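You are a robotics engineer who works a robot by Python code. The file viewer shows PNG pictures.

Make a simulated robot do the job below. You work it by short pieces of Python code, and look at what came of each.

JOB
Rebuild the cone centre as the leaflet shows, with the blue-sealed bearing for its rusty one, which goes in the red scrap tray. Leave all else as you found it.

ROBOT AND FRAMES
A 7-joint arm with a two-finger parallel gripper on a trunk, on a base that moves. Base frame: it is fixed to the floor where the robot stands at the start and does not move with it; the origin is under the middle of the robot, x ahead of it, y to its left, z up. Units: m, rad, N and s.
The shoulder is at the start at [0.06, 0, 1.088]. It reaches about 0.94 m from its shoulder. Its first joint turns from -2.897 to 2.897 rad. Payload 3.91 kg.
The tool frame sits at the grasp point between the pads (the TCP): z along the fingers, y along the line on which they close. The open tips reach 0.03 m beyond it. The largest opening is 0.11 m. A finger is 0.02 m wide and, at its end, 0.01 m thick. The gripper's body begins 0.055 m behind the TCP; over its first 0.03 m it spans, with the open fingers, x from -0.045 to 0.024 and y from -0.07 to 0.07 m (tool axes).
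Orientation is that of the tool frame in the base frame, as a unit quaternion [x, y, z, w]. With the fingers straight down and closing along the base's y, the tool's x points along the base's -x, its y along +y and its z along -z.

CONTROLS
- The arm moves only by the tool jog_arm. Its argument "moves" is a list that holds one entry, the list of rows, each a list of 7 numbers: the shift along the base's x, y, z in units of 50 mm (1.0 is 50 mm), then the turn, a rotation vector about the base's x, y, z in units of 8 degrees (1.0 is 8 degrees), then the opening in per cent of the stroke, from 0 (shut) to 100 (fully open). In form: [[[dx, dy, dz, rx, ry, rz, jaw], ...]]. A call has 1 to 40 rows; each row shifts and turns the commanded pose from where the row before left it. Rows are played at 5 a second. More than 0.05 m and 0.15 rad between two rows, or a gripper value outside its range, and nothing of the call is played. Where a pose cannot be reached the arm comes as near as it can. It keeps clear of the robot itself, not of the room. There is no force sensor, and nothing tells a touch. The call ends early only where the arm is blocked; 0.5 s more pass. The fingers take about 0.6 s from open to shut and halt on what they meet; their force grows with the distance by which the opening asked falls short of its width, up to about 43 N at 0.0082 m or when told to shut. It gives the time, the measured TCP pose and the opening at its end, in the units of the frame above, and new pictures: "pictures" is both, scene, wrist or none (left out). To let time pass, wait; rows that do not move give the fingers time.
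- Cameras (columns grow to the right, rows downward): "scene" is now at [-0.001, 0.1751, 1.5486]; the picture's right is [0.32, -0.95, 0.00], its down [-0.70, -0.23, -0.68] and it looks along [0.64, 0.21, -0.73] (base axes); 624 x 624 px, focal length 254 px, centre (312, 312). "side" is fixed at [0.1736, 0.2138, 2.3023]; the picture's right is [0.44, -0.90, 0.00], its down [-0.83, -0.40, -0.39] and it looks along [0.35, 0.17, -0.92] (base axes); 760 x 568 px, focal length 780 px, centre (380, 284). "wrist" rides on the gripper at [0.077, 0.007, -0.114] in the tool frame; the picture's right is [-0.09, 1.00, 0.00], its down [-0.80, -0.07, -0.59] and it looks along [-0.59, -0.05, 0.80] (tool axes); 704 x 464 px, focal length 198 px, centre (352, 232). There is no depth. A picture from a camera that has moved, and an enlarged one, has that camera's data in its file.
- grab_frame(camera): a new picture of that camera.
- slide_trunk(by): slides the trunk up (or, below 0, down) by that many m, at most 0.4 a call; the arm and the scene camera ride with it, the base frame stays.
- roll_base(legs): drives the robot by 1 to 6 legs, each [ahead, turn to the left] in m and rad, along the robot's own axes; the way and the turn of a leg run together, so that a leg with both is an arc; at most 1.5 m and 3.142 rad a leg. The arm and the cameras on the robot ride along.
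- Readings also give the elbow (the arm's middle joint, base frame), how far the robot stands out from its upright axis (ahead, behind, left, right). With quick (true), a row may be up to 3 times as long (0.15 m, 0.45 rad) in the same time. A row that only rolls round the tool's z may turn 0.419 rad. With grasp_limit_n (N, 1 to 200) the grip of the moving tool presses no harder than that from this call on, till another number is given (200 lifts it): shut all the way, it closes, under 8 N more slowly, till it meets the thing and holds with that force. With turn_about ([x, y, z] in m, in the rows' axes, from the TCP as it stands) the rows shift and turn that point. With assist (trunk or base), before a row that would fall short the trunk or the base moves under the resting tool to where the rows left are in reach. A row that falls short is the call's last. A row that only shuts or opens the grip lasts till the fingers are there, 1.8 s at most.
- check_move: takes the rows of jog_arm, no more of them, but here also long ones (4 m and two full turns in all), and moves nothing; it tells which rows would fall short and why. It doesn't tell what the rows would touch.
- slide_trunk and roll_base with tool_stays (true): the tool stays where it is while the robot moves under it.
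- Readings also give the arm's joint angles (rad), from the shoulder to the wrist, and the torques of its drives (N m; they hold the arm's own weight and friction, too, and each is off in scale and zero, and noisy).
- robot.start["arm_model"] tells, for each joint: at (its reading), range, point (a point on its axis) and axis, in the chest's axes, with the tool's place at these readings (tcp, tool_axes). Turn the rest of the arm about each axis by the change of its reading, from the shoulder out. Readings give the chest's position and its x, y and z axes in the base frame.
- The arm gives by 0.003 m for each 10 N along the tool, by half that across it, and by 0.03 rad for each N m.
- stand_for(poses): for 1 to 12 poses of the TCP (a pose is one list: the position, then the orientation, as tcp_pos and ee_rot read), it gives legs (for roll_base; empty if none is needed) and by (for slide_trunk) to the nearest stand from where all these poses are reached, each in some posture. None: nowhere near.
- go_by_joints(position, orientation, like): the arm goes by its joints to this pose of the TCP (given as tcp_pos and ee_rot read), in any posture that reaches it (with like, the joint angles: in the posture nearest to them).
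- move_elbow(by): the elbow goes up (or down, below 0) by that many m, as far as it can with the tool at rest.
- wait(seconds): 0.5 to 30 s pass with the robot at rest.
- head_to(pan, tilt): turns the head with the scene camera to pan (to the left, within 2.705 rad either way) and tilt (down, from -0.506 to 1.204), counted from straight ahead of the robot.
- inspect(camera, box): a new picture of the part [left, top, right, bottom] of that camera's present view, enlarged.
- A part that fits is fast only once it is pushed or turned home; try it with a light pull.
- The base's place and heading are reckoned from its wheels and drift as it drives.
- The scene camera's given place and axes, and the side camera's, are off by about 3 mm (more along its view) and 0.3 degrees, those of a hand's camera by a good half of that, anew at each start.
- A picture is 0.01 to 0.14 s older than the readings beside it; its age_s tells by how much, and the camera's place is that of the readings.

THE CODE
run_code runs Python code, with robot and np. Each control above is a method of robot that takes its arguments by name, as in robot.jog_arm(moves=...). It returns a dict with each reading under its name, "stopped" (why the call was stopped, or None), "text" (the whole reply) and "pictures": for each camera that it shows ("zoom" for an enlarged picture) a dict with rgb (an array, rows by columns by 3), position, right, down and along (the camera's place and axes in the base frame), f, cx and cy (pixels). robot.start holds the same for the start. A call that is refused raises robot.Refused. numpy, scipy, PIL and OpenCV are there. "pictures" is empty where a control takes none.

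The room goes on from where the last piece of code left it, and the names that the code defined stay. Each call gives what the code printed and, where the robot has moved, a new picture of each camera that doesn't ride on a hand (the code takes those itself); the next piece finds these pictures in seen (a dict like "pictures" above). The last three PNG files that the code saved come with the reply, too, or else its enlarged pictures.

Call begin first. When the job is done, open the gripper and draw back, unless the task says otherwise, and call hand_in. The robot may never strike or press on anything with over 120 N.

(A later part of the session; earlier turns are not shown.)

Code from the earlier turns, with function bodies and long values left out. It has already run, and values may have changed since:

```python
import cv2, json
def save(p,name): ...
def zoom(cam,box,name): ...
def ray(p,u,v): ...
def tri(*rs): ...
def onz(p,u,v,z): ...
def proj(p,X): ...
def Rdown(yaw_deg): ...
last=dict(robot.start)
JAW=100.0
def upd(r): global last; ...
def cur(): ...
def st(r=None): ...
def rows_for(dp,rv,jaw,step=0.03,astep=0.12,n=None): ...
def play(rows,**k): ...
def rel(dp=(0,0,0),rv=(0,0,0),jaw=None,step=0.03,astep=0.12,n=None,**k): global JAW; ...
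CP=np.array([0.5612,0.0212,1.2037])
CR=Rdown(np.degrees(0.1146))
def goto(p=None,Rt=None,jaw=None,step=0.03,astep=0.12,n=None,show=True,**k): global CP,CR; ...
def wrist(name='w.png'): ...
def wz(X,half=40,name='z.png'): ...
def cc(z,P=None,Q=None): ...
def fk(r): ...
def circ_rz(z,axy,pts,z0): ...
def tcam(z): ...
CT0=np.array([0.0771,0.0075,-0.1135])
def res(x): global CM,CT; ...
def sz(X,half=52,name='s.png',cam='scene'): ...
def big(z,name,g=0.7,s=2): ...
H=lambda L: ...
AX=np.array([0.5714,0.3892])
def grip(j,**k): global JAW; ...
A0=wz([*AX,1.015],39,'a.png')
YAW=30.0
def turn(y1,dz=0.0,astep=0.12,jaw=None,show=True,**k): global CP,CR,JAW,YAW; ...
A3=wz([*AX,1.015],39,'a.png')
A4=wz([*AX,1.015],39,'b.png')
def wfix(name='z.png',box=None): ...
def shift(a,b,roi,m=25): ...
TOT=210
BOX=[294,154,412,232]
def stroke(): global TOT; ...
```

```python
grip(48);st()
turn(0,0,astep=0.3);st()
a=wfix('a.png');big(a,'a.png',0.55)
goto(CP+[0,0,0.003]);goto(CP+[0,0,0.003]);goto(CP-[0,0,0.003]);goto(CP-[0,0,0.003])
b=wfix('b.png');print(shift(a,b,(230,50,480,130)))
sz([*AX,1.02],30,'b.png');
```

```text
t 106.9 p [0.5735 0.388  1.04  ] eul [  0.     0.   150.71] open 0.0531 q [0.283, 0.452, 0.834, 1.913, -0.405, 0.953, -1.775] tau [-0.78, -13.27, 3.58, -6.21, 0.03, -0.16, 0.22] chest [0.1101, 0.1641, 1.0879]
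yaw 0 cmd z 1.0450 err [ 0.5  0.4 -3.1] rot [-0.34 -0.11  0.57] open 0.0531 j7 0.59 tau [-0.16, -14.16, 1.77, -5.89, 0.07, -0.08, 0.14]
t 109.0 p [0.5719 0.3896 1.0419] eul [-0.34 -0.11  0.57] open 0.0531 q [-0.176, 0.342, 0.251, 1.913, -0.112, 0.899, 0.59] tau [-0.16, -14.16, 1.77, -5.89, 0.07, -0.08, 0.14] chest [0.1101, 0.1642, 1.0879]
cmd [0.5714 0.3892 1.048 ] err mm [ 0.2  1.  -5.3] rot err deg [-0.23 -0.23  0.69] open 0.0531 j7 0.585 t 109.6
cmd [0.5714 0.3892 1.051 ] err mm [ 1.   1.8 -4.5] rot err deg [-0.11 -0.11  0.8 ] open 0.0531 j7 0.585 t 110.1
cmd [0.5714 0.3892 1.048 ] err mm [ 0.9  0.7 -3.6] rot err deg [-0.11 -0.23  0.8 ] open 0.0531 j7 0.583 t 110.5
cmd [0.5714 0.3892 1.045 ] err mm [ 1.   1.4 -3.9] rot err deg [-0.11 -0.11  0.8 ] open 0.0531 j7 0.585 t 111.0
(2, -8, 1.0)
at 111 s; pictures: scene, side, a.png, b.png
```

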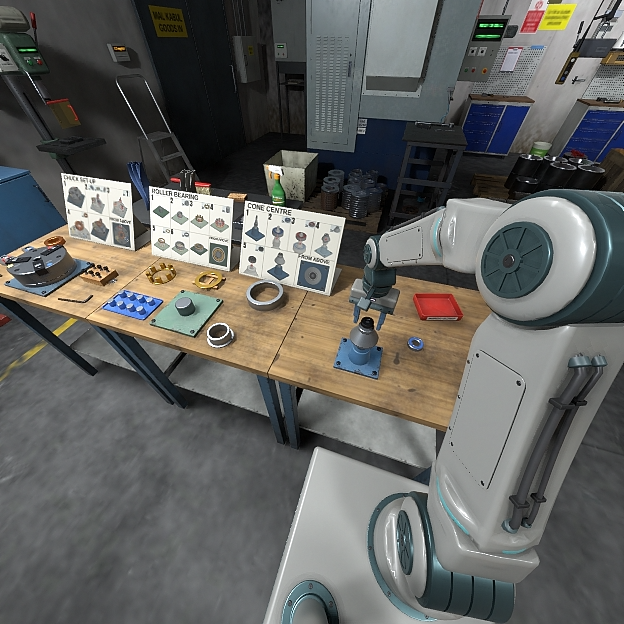

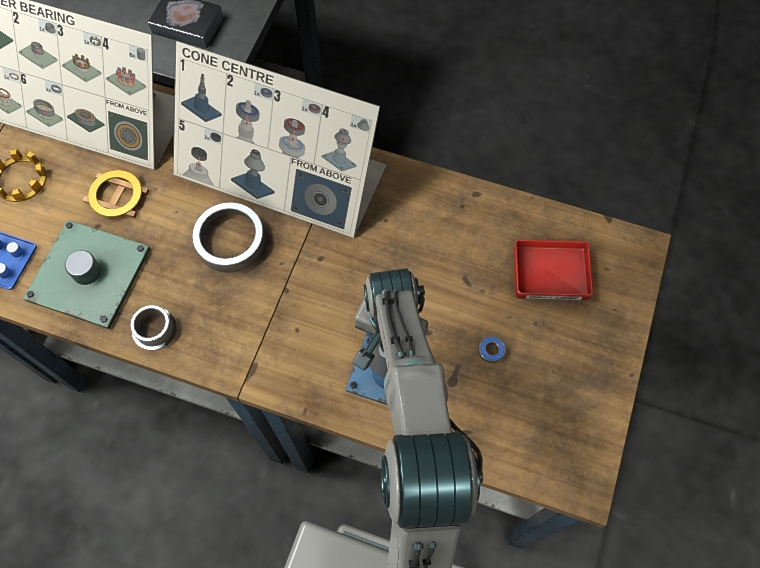

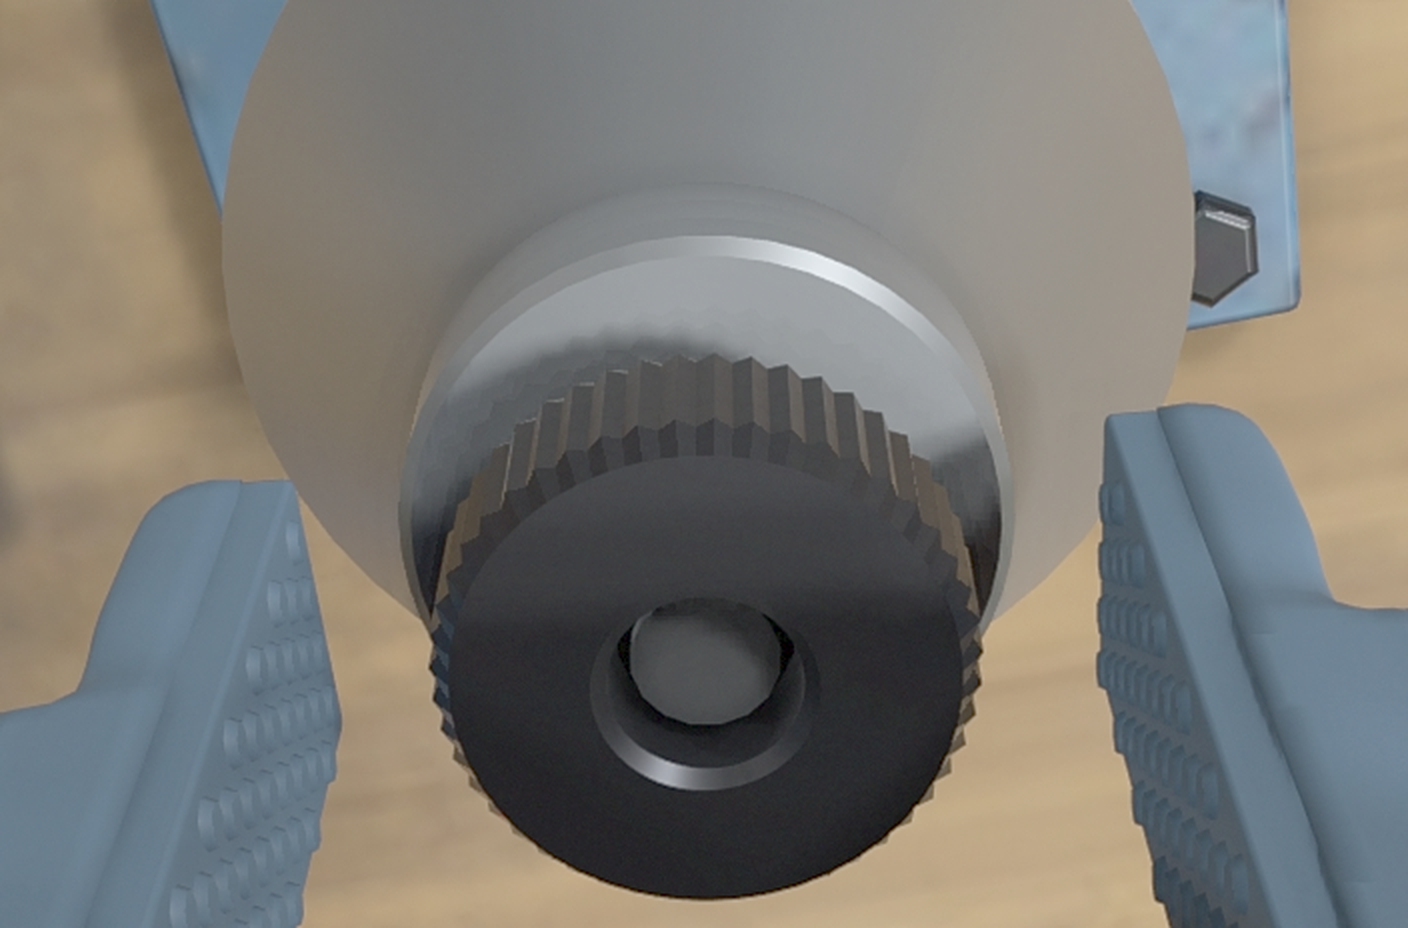

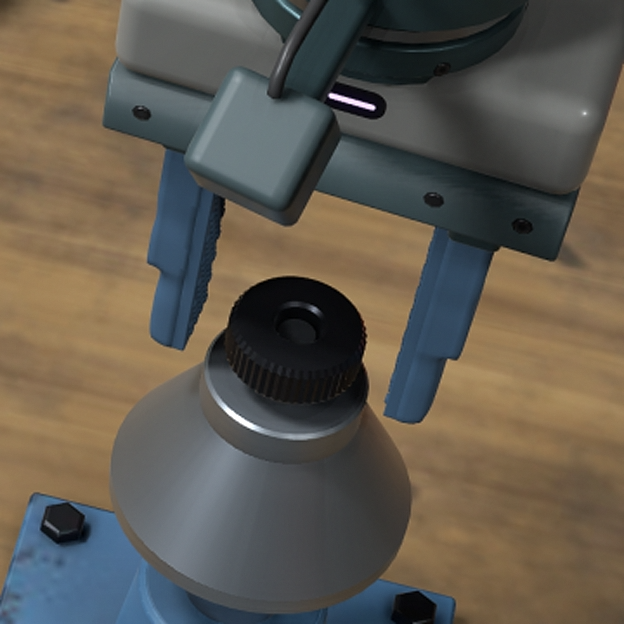

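```python
z=cc(a,P=np.array([0.572,0.390,1.041]),Q=Rdown(0.7))
ax=onz(z,705/2,657/2,1.022)[:2];print(ax)
print('nut top flat',circ_rz(z,ax,H([(449,680),(963,670),(705,456),(705,898)]),1.01))
print('neck top flat',circ_rz(z,ax,H([(705,256),(412,510),(1001,510)]),1.0))
CP=CP+[0.0003,0.0005,-0.004];YAW=0.7;CR=Rdown(YAW)
def stroke():
    global TOT,CP
    zt=1.039+TOT/360*0.00175
    goto([*AX,zt],show=False,jaw=48)
    turn(-90,0,astep=0.3,show=False)
    e=cur()[0]-CP
    grip(0)
    turn(150,0.00115);TOT+=240
    a=wfix('a.png')
    goto(CP+[0,0,0.002],show=False)
    b=wfix('b.png');s=shift(a,b,(230,30,480,110));print(' err before',np.round(e*1000,1),'pull tau',last['joint torques'],'neck shift',s,TOT)
    free=abs(s[1])>=3
    if not free: grip(48)
    return free
for i in range(3):
    if stroke(): print('FREE');break
```

```text
[0.5721 0.3898]
nut top flat (array([0.0162, 1.0263]), np.float64(0.0001123893904505062))
neck top flat (array([0.0207, 1.0059]), np.float64(0.00015481984034184867))
yaw 150 cmd z 1.0458 err [-1.  -0.3 -1.3] rot [ 0.14  0.08 -0.13] open 0.035 j7 -1.777 tau [1.12, -11.26, 1.71, -4.3, -0.42, 0.14, 0.12]
 err before [ 0.  -1.2 -0.6] pull tau [1.3, -14.26, 1.9, -5.26, -0.3, 0.1, 0.17] neck shift (0, 0, 0.98) 1410
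yaw 150 cmd z 1.0470 err [-0.3  1.6 -3.4] rot [-0.11  0.03  0.34] open 0.0349 j7 -1.78 tau [0.28, -14.25, 2.61, -5.37, -0.22, 0.02, 0.22]
 err before [ 0.5 -0.1 -2.4] pull tau [0.49, -14.06, 2.96, -5.93, -0.31, 0.12, 0.07] neck shift (1, -4, 0.97) 1650
FREE
at 135 s; pictures: scene, side, a.png, b.png
```

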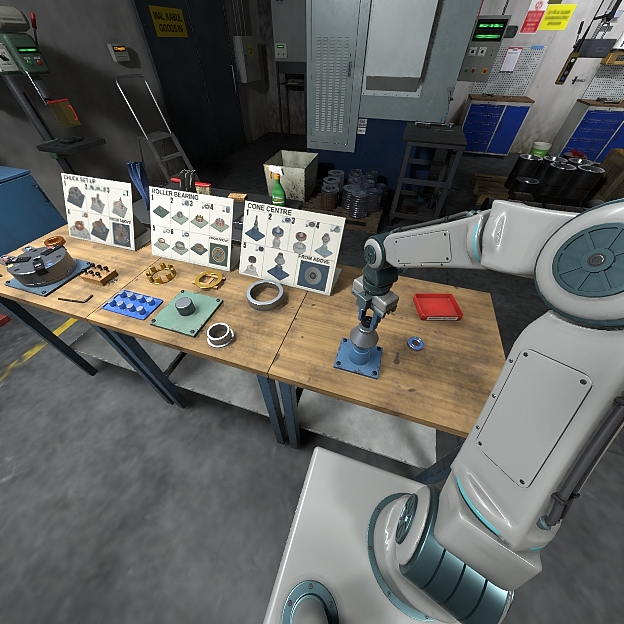

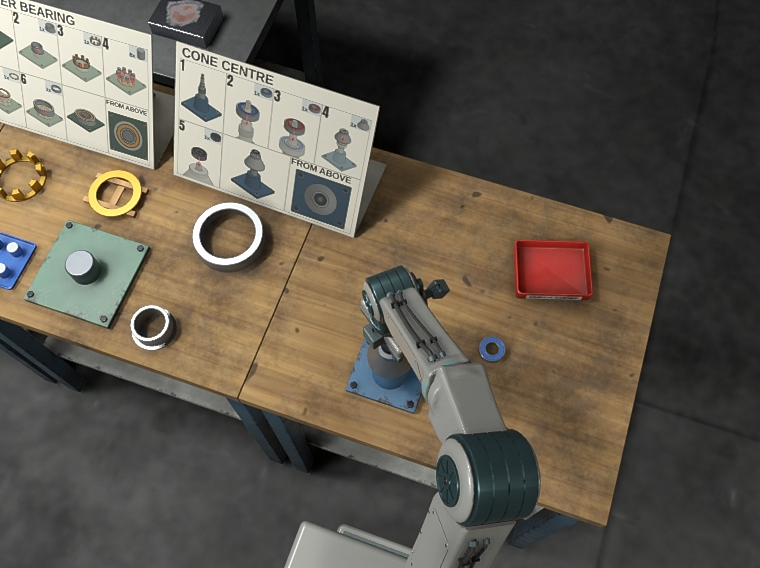

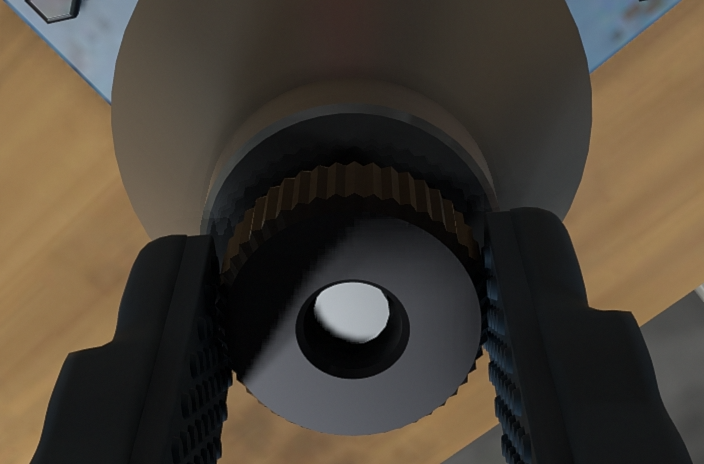

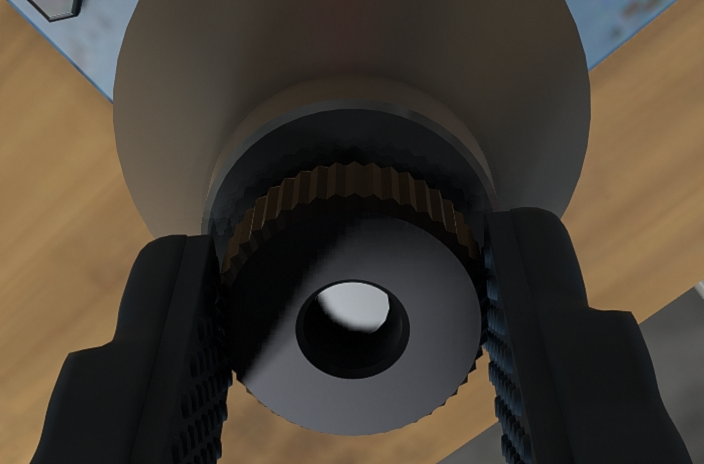

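```python
goto(CP+[0,0,0.004],step=0.002)
a=wfix('a.png')
goto(CP+[0,0,0.03],step=0.005)
turn(0,0,astep=0.2)
NUTHELD=wfix('b.png');big(NUTHELD,'b.png',0.55)
sz([*AX,1.03],30,'c.png');
```

```text
cmd [0.5714 0.3892 1.053 ] err mm [-0.1  0.4 -4.5] rot err deg [-0.  -0.   0.2] open 0.0349 j7 -1.785 t 136.0
cmd [0.5714 0.3892 1.083 ] err mm [ 0.9 -0.4 -3.4] rot err deg [-0.14 -0.08  0.2 ] open 0.0349 j7 -1.822 t 137.9
yaw 0 cmd z 1.0830 err [ 0.5 -1.9 -1.8] rot [0.   0.   0.11] open 0.0349 j7 0.59 tau [-0.49, -14.95, 1.86, -6.28, 0.14, -0.04, 0.15]
at 141 s; pictures: scene, side, a.png, b.png, c.png
```

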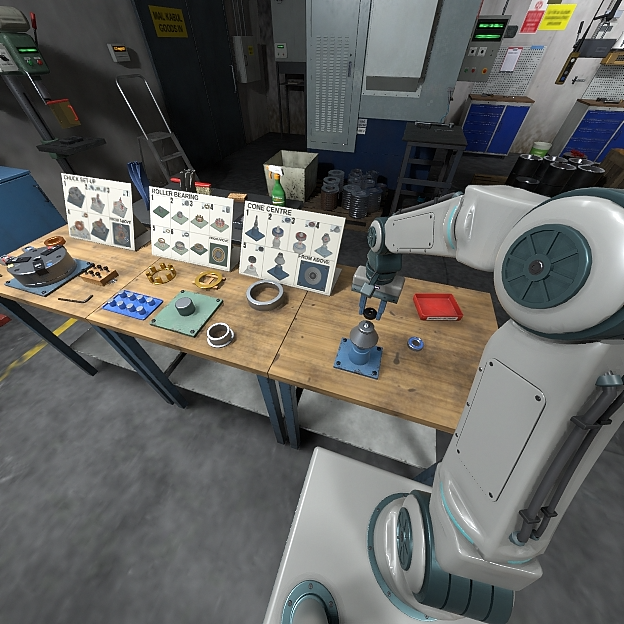

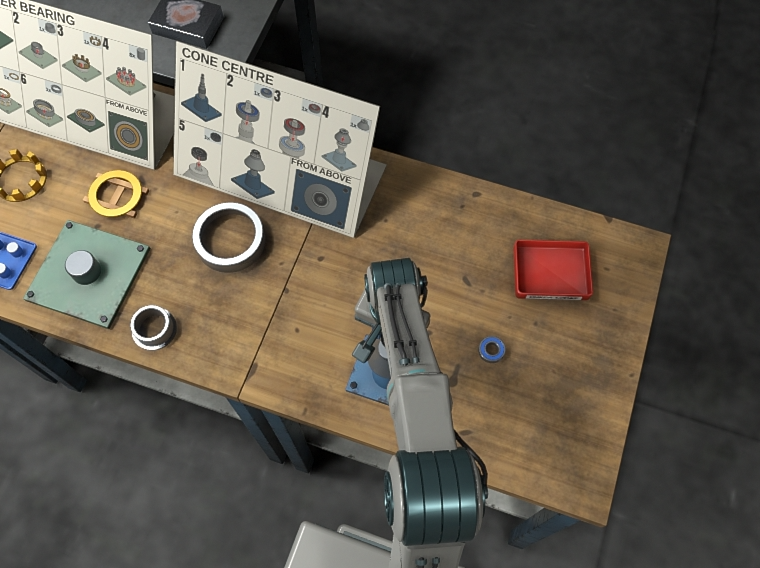

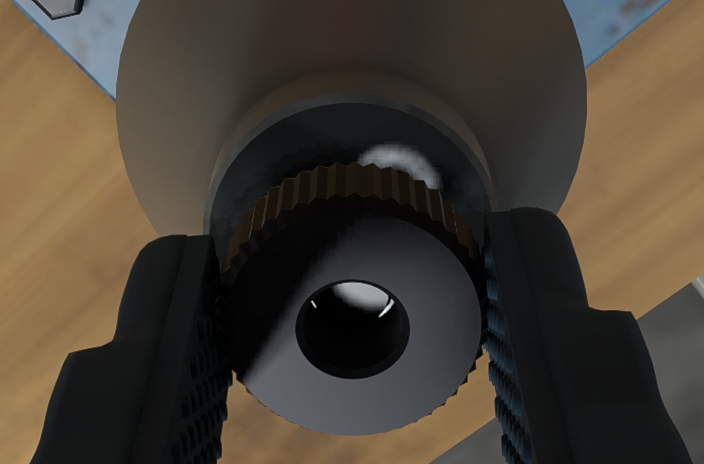

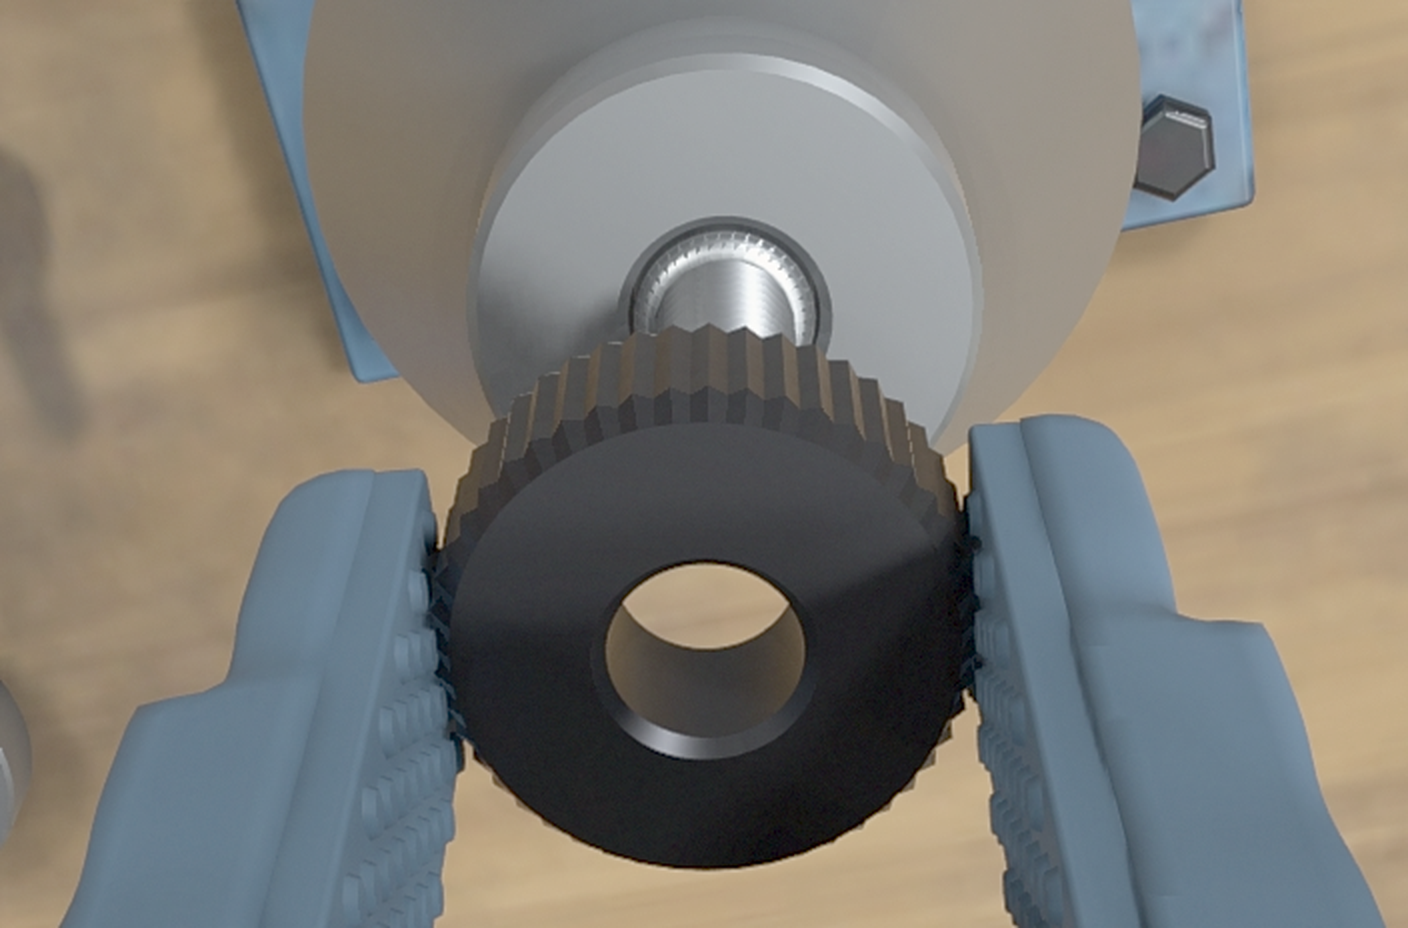

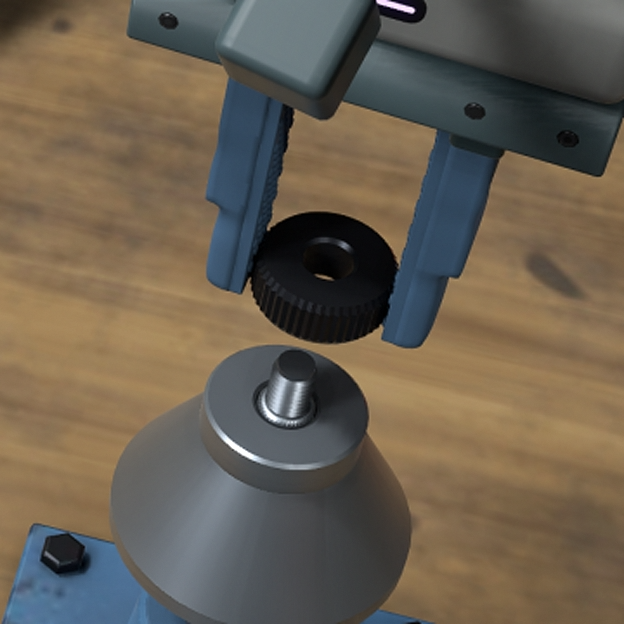

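```python
def est():
    w=robot.grab_frame(camera='wrist')['pictures']['wrist']
    mp,mq=cur()
    return (mp+(np.array(w['position'])-mq.apply(CT0)))/2
def sync(g=1.0):
    global CP
    e=est()-CP; CP=CP+g*e; print('sync mm',np.round(e*1000,1))
CP=CP+[0.0004,-0.0005,-0.003];sync(0.5)
goto([0.56,0.20,1.08]);sync(0.3)
goto([0.62,0.17,0.95]);sync(0.3)
def wfull(name='w.png'):
    z=wrist(name);z['CP']=CP.copy();z['CR']=CR;z['mp'],z['mq']=cur();return z
T1=wfix('a.png',[234,60,470,216])
goto([0.62,0.25,0.95]);sync(0.3)
T2=wfix('b.png',[234,60,470,216])
```

```text
sync mm [ 0.4 -1.2  0.9]
cmd [0.56 0.2  1.08] err mm [-1.6 -0.1 -1.5] rot err deg [0.   0.   0.23] open 0.0349 j7 0.096 t 142.9
sync mm [-1.2 -0.6 -1.7]
cmd [0.62 0.17 0.95] err mm [ 0.9  0.2 -0.1] rot err deg [0.   0.   0.23] open 0.0349 j7 0.094 t 144.3
sync mm [ 1.1 -0.1 -0.2]
cmd [0.62 0.25 0.95] err mm [ 0.2 -0.9  0.8] rot err deg [-0.11  0.    0.23] open 0.0349 j7 0.278 t 145.4
sync mm [ 0.3 -0.5 -0.3]
at 145 s; pictures: scene, side, a.png, b.png
```

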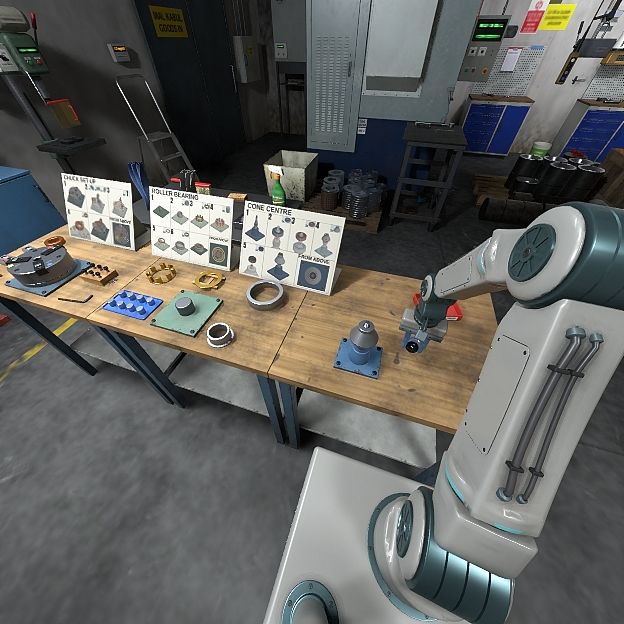

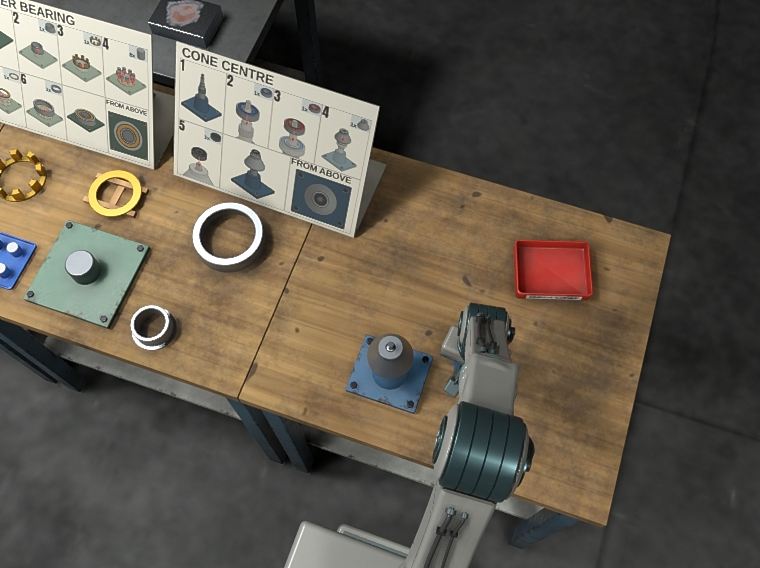

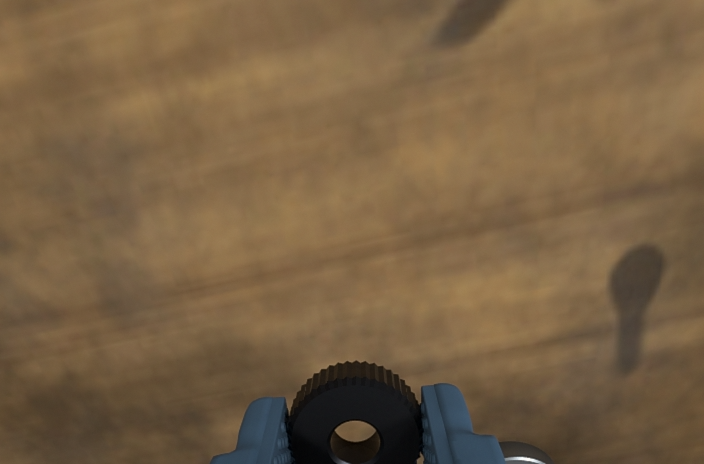

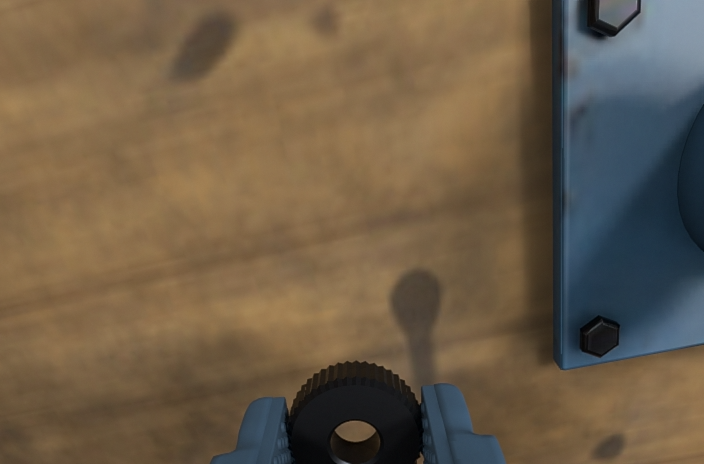

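```python
def ortho(z,zz,x0,x1,y0,y1,res=0.0004):
    xs=np.arange(x0,x1,res);ys=np.arange(y0,y1,res)
    X,Y=np.meshgrid(xs,ys,indexing='ij');P=np.stack([X,Y,np.full_like(X,zz)],-1)-z['position']
    d=P@z['along'];u=z['cx']+z['f']*(P@z['right'])/d;v=z['cy']+z['f']*(P@z['down'])/d
    return cv2.remap(z['rgb'].astype(np.uint8),(u-0.5).astype(np.float32),(v-0.5).astype(np.float32),cv2.INTER_LINEAR)
def sweep(A,B,box,zs):
    out=[]
    for zz in zs:
        a=cv2.cvtColor(ortho(A,zz,*box),cv2.COLOR_RGB2GRAY).astype(float);b=cv2.cvtColor(ortho(B,zz,*box),cv2.COLOR_RGB2GRAY).astype(float)
        a-=cv2.GaussianBlur(a,(0,0),20);b-=cv2.GaussianBlur(b,(0,0),20)
        out.append(np.corrcoef(a.ravel(),b.ravel())[0,1])
    return zs[int(np.argmax(out))],max(out)
print(sweep(cc(T1),cc(T2),(0.56,0.635,0.2,0.29),np.arange(0.81,0.86,0.0005)))
goto([0.58,0.19,0.95])
goto([0.58,0.19,0.885]);sync(0.3)
T3=wfix('a.png',[234,60,470,216])
print(sweep(cc(T3),cc(T2),(0.535,0.575,0.17,0.25),np.arange(0.81,0.86,0.0005)))
print(sweep(cc(T3),cc(T1),(0.545,0.575,0.14,0.25),np.arange(0.81,0.86,0.0005)))
sz([0.58,0.19,0.85],30,'b.png');
```

```text
(np.float64(0.8359999999999972), np.float64(0.6236820868062719))
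cmd [0.58 0.19 0.95] err mm [-1.3  2.3 -0.9] rot err deg [0.   0.   0.23] open 0.0349 j7 0.143 t 146.4
cmd [0.58  0.19  0.885] err mm [-1.3  1.5 -0.8] rot err deg [0.   0.   0.23] open 0.0349 j7 0.176 t 147.4
sync mm [-1.2  1.6 -0.6]
(np.float64(0.8389999999999969), np.float64(0.418208129274358))
(np.float64(0.8439999999999963), np.float64(0.13755453536879755))
at 147 s; pictures: scene, side, a.png, b.png
```

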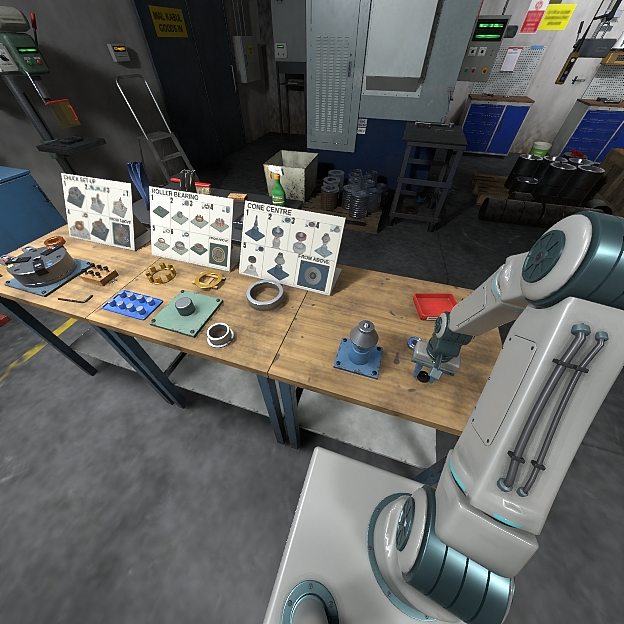

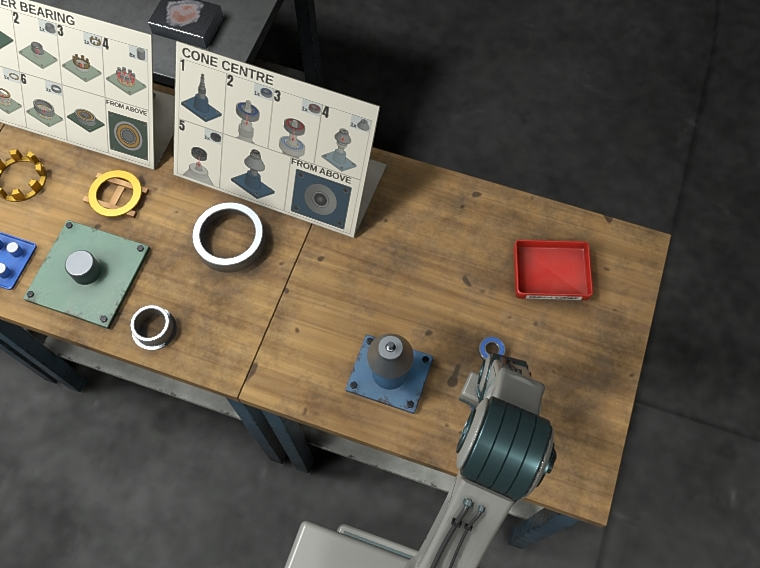

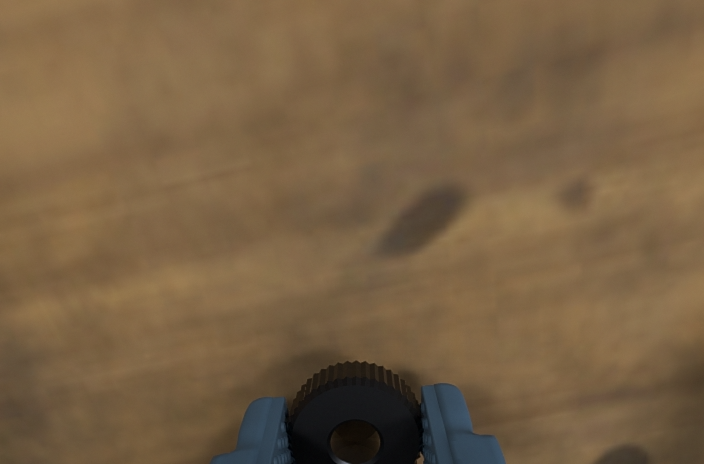

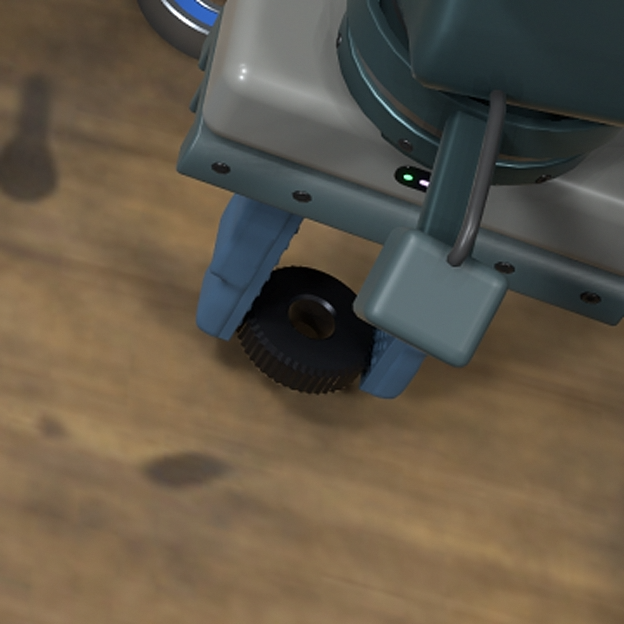

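```python
goto([0.58,0.19,0.873],step=0.006)
prev=wfix('a.png',[234,60,470,216])
for i in range(7):
    goto(CP-[0,0,0.0015],show=False)
    c=wfix('a.png',[234,60,470,216]);s=shift(prev,c,(350,170,620,300));prev=c
    print(round(CP[2],4),last['tcp_pos'],last['joint torques'],s)
    if last['joint torques'][1]>-12.0: break
```

```text
cmd [0.58  0.19  0.873] err mm [-0.7  0.9 -0.1] rot err deg [0.   0.   0.23] open 0.0349 j7 0.178 t 148.2
0.8715 [0.5795, 0.1902, 0.8704] [-0.79, -16.64, 1.04, -3.27, 0.03, -0.18, 0.17] (2, 1, 1.0)
0.87 [0.5806, 0.1911, 0.8694] [-1.22, -16.57, 1.1, -3.03, -0.04, -0.14, 0.2] (0, -3, 1.0)
0.8685 [0.5807, 0.1912, 0.8693] [-1.14, -14.86, 1.35, -2.23, 0.05, -0.3, 0.26] (0, -1, 1.0)
0.867 [0.5806, 0.1912, 0.8693] [-0.85, -12.69, 2.19, -0.48, 0.24, 0.13, 0.21] (0, 0, 1.0)
0.8655 [0.5807, 0.1912, 0.8693] [-0.71, -11.79, 0.75, -1.42, 0.01, -0.39, 0.19] (0, 0, 1.0)
at 150 s; pictures: scene, side, a.png
```

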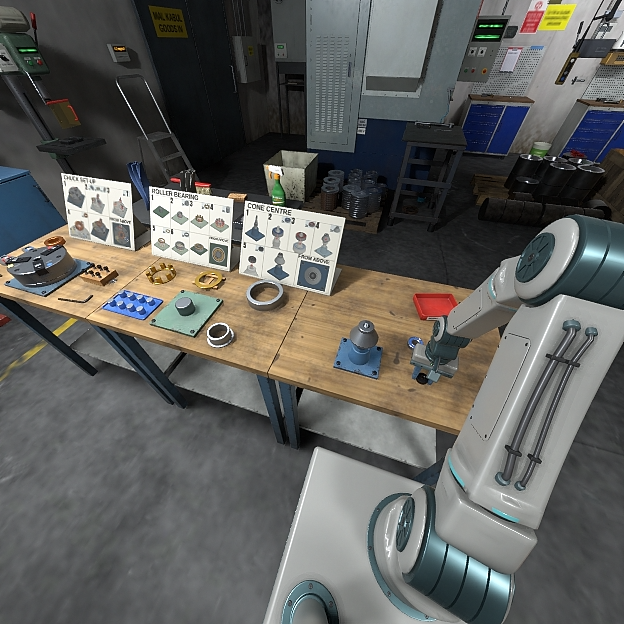

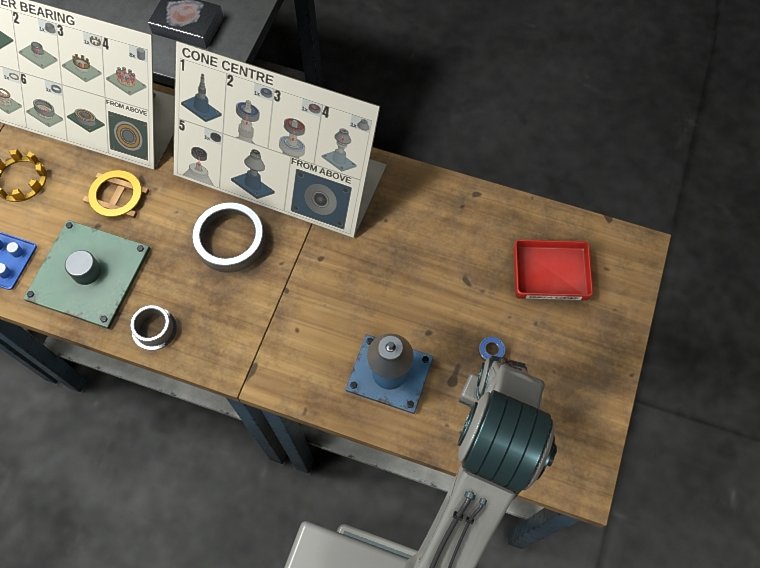

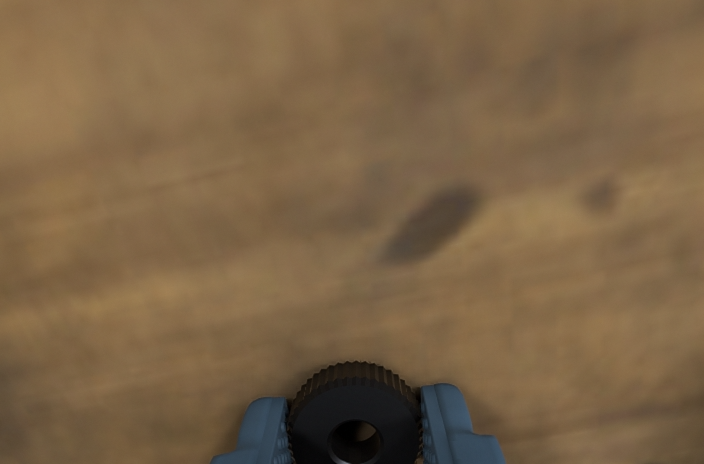

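```python
ZT=0.839
goto([0.58,0.19,0.8688]);st()
grip(48);st()
goto(CP+[0,0,0.02],step=0.006);sync(0.6)
a=wfix('a.png')
NUTXY=np.array([0.5805,0.191])
goto([0.58,0.19,1.07]);sync(0.4)
goto([*AX,1.07],jaw=58);sync(0.4)
goto([*AX,1.045],step=0.008);sync(0.3)
C0=wfix('b.png');big(C0,'b.png',0.7)
```

```text
cmd [0.58   0.19   0.8688] err mm [0.6 1.2 0.5] rot err deg [-0.11 -0.11  0.23] open 0.0349 j7 0.18 t 150.7
t 150.7 p [0.5806 0.1912 0.8693] eul [-0.11 -0.11  0.23] open 0.0349 q [0.155, 0.586, 0.105, 2.162, -0.152, 0.398, 0.18] tau [0.26, -15.89, 1.28, -1.79, 0.16, 0.13, 0.14] chest [0.111, 0.1656, 1.0886]
t 151.3 p [0.5798 0.1892 0.8699] eul [-0.   -0.11  0.23] open 0.053 q [0.159, 0.586, 0.105, 2.166, -0.152, 0.394, 0.178] tau [-0.94, -14.95, 0.97, -2.35, 0.06, -0.03, 0.13] chest [0.1109, 0.1655, 1.0887]
cmd [0.58   0.19   0.8888] err mm [ 0.3  0.6 -1.5] rot err deg [ 0.   -0.11  0.23] open 0.0526 j7 0.171 t 152.5
sync mm [ 0.   0.4 -0.8]
cmd [0.58 0.19 1.07] err mm [ 1.  -0.7  2.3] rot err deg [ 0.   -0.11  0.23] open 0.0526 j7 0.077 t 154.3
sync mm [ 0.9 -1.   2. ]
cmd [0.5714 0.3892 1.07  ] err mm [-0.2  0.1 -0.8] rot err deg [-0.23 -0.11  0.34] open 0.0642 j7 0.607 t 156.1
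sync mm [-0.2  0.1  0.1]
cmd [0.5714 0.3892 1.045 ] err mm [ 1.5 -0.2 -0.2] rot err deg [-0.11  0.    0.34] open 0.0642 j7 0.618 t 157.3
sync mm [ 1.3 -0.2 -0.6]
at 157 s; pictures: scene, side, a.png, b.png
```

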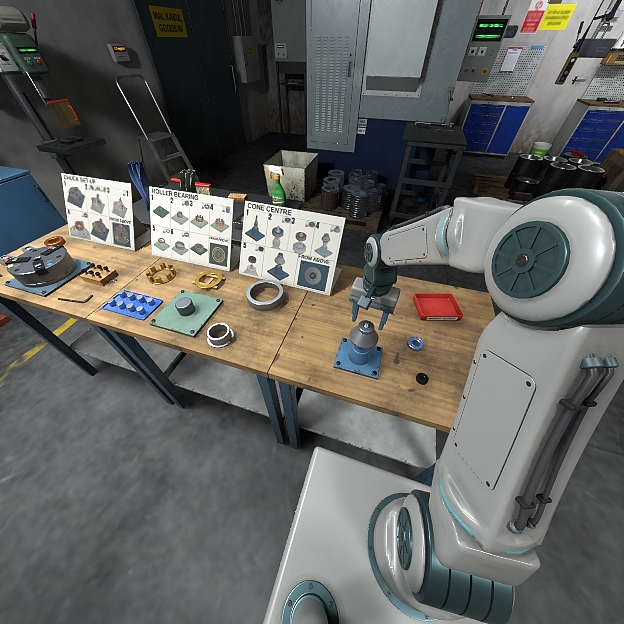

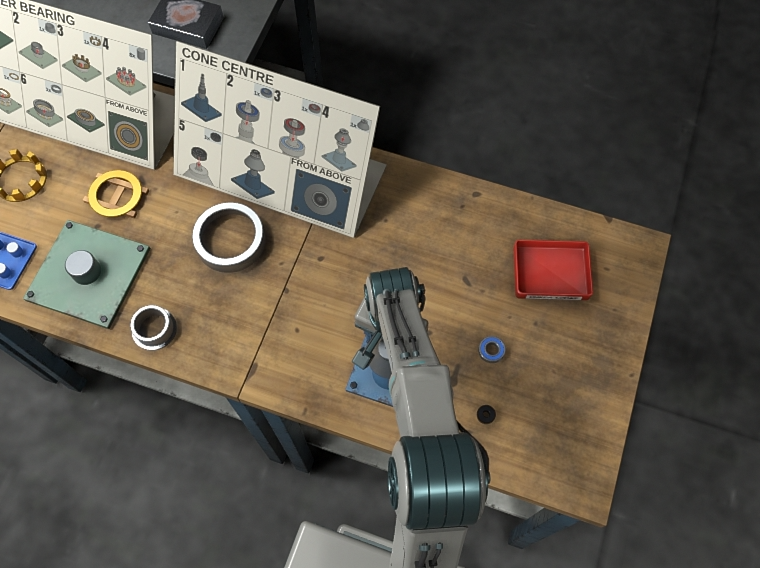

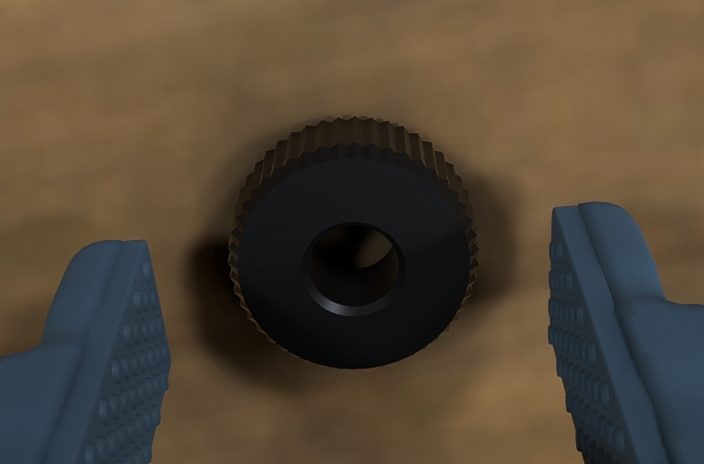

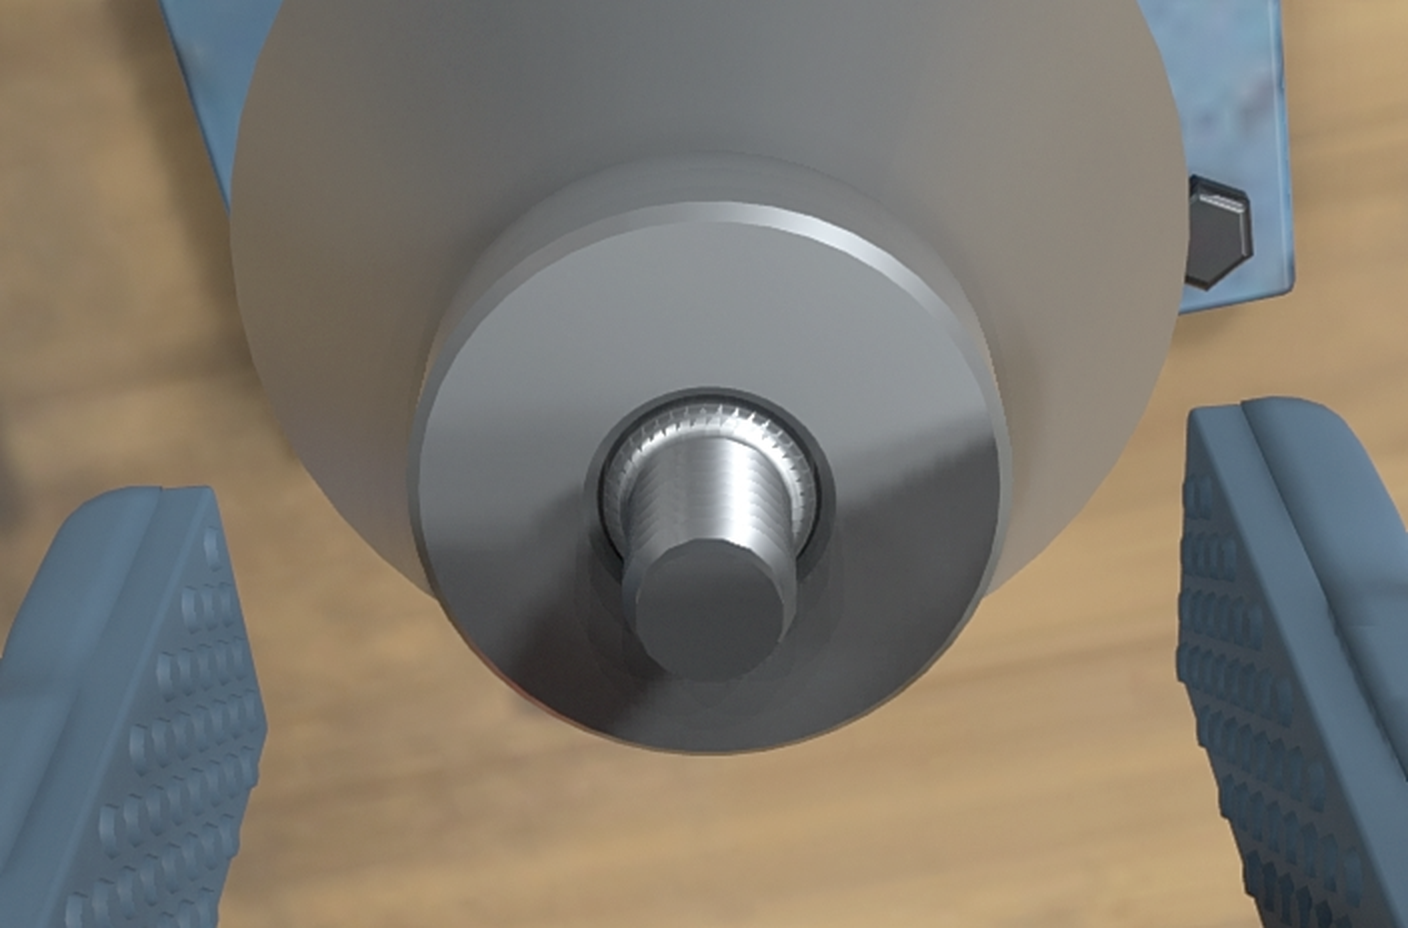

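```python
print(onz(tcam(C0),710/2,609/2,CP[2]-1.022),onz(cc(C0),710/2,609/2,1.022))
z=cc(C0);ax=onz(z,710/2,609/2,1.022)[:2]
print('neck top flat',circ_rz(z,ax,H([(710,222),(419,490),(1000,480),(710,751)]),1.0))
print('bore chamfer',circ_rz(z,ax,H([(710,386),(584,495),(836,495)]),1.0))
print('bore',circ_rz(z,ax,H([(710,395),(598,495),(822,495)]),1.0))
print('shaft',circ_rz(z,ax,H([(710,404),(605,495),(816,495)]),1.0))
REFS=sz([*AX,0.98],40,'c.png')
goto([*AX,1.026],step=0.005);st()
C1=wfix('a.png')
grip(0);st()
C2=wfix('b.png')
```

```text
[0.0013 0.0003 0.0228] [0.5705 0.3894 1.022 ]
neck top flat (array([0.0205, 1.0068]), np.float64(8.338939548729538e-05))
bore chamfer (array([0.009 , 1.0067]), np.float64(7.951728484523017e-05))
bore (array([0.008, 1.006]), np.float64(8.516361900993627e-05))
shaft (array([0.0075, 1.0064]), np.float64(0.00011782647056711709))
cmd [0.5714 0.3892 1.026 ] err mm [-1.2  0.3  0.2] rot err deg [-0.11 -0.11  0.34] open 0.0642 j7 0.63 t 158.6
t 158.6 p [0.5702 0.3895 1.0262] eul [-0.11 -0.11  0.34] open 0.0642 q [-0.113, 0.367, 0.326, 1.932, -0.154, 0.867, 0.63] tau [0.23, -15.44, 1.92, -4.97, 0.23, -0.22, 0.14] chest [0.111, 0.1656, 1.0891]
t 159.5 p [0.5703 0.39   1.0263] eul [-0.11  0.    0.34] open 0.0435 q [-0.113, 0.368, 0.326, 1.93, -0.154, 0.867, 0.63] tau [0.86, -14.77, 0.89, -5.35, -0.36, -0.06, 0.17] chest [0.1108, 0.1659, 1.0891]
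at 160 s; pictures: scene, side, c.png, a.png, b.png
```

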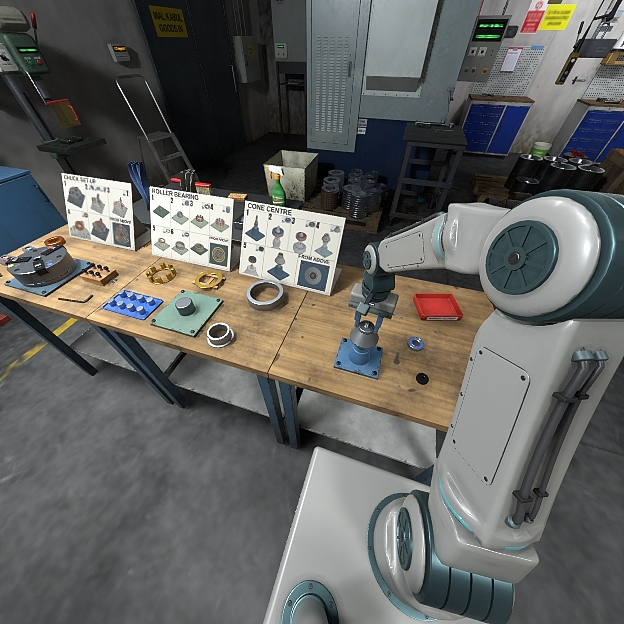

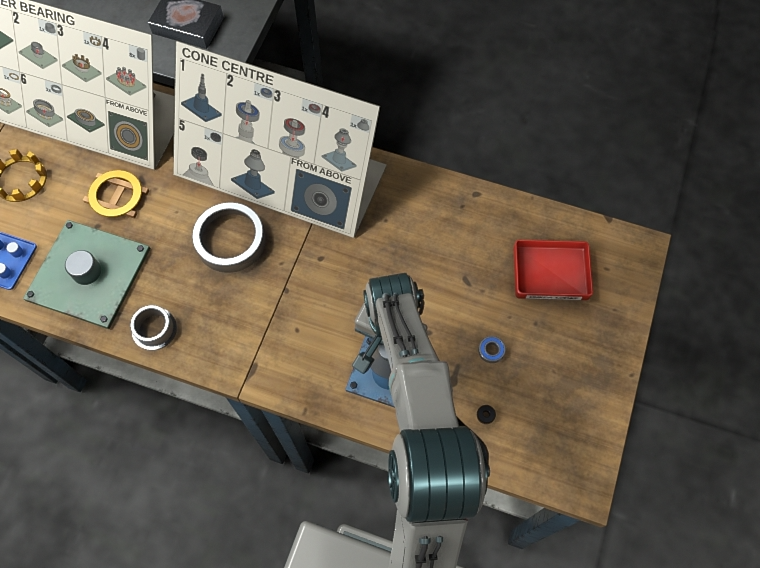

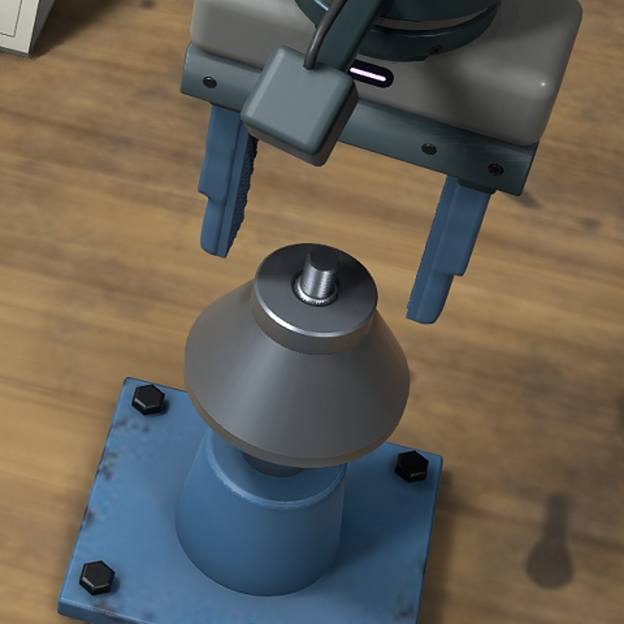

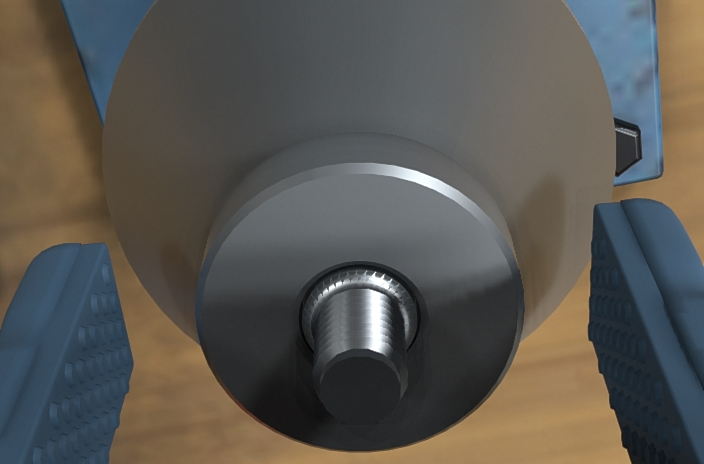

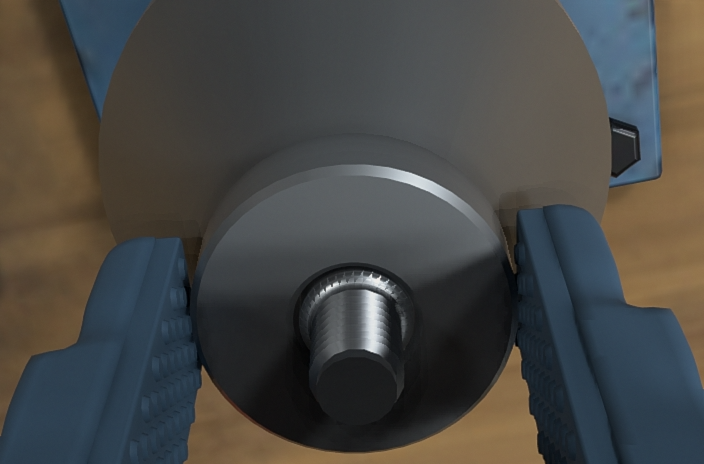

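```python
CONEUP=[]
for zt in (1.031,1.04,1.055,1.075,1.10,1.125):
    goto([*AX,zt],step=0.003);print('   ',last['joint torques'])
    CONEUP.append(wfix('a.png'))
    if last['joint torques'][1]<-27 or last.get('stopped'): break
sz([*AX,1.02],45,'b.png');
```

```text
cmd [0.5714 0.3892 1.031 ] err mm [-1.2  0.7 -4.6] rot err deg [-0.23  0.    0.34] open 0.0435 j7 0.63 t 160.1
    [0.21, -19.26, 2.19, -8.15, 0.02, -0.06, 0.14]
cmd [0.5714 0.3892 1.04  ] err mm [-1.2  1.6 -2.3] rot err deg [-0.34  0.    0.34] open 0.0435 j7 0.628 t 161.2
    [-1.44, -19.22, 3.16, -8.81, 0.35, -0.44, 0.2]
cmd [0.5714 0.3892 1.055 ] err mm [-0.2  1.2  0.4] rot err deg [-0.11 -0.11  0.46] open 0.0435 j7 0.613 t 162.7
    [-0.96, -17.27, 2.62, -7.97, 0.21, -0.19, 0.15]
cmd [0.5714 0.3892 1.075 ] err mm [-0.4  0.2 -0.5] rot err deg [0.   0.   0.34] open 0.0435 j7 0.602 t 164.6
    [-0.93, -17.81, 2.09, -8.35, 0.03, -0.08, 0.19]
cmd [0.5714 0.3892 1.1   ] err mm [-0.2  1.3  1.1] rot err deg [0.   0.   0.34] open 0.0435 j7 0.59 t 166.8
    [-0.98, -17.39, 2.24, -8.62, 0.14, -0.14, 0.22]
cmd [0.5714 0.3892 1.125 ] err mm [-0.9  1.2  1. ] rot err deg [0.   0.   0.34] open 0.0435 j7 0.579 t 168.8
    [-0.35, -17.44, 2.0, -9.12, 0.13, -0.02, 0.19]
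at 169 s; pictures: scene, side, a.png, b.png
```

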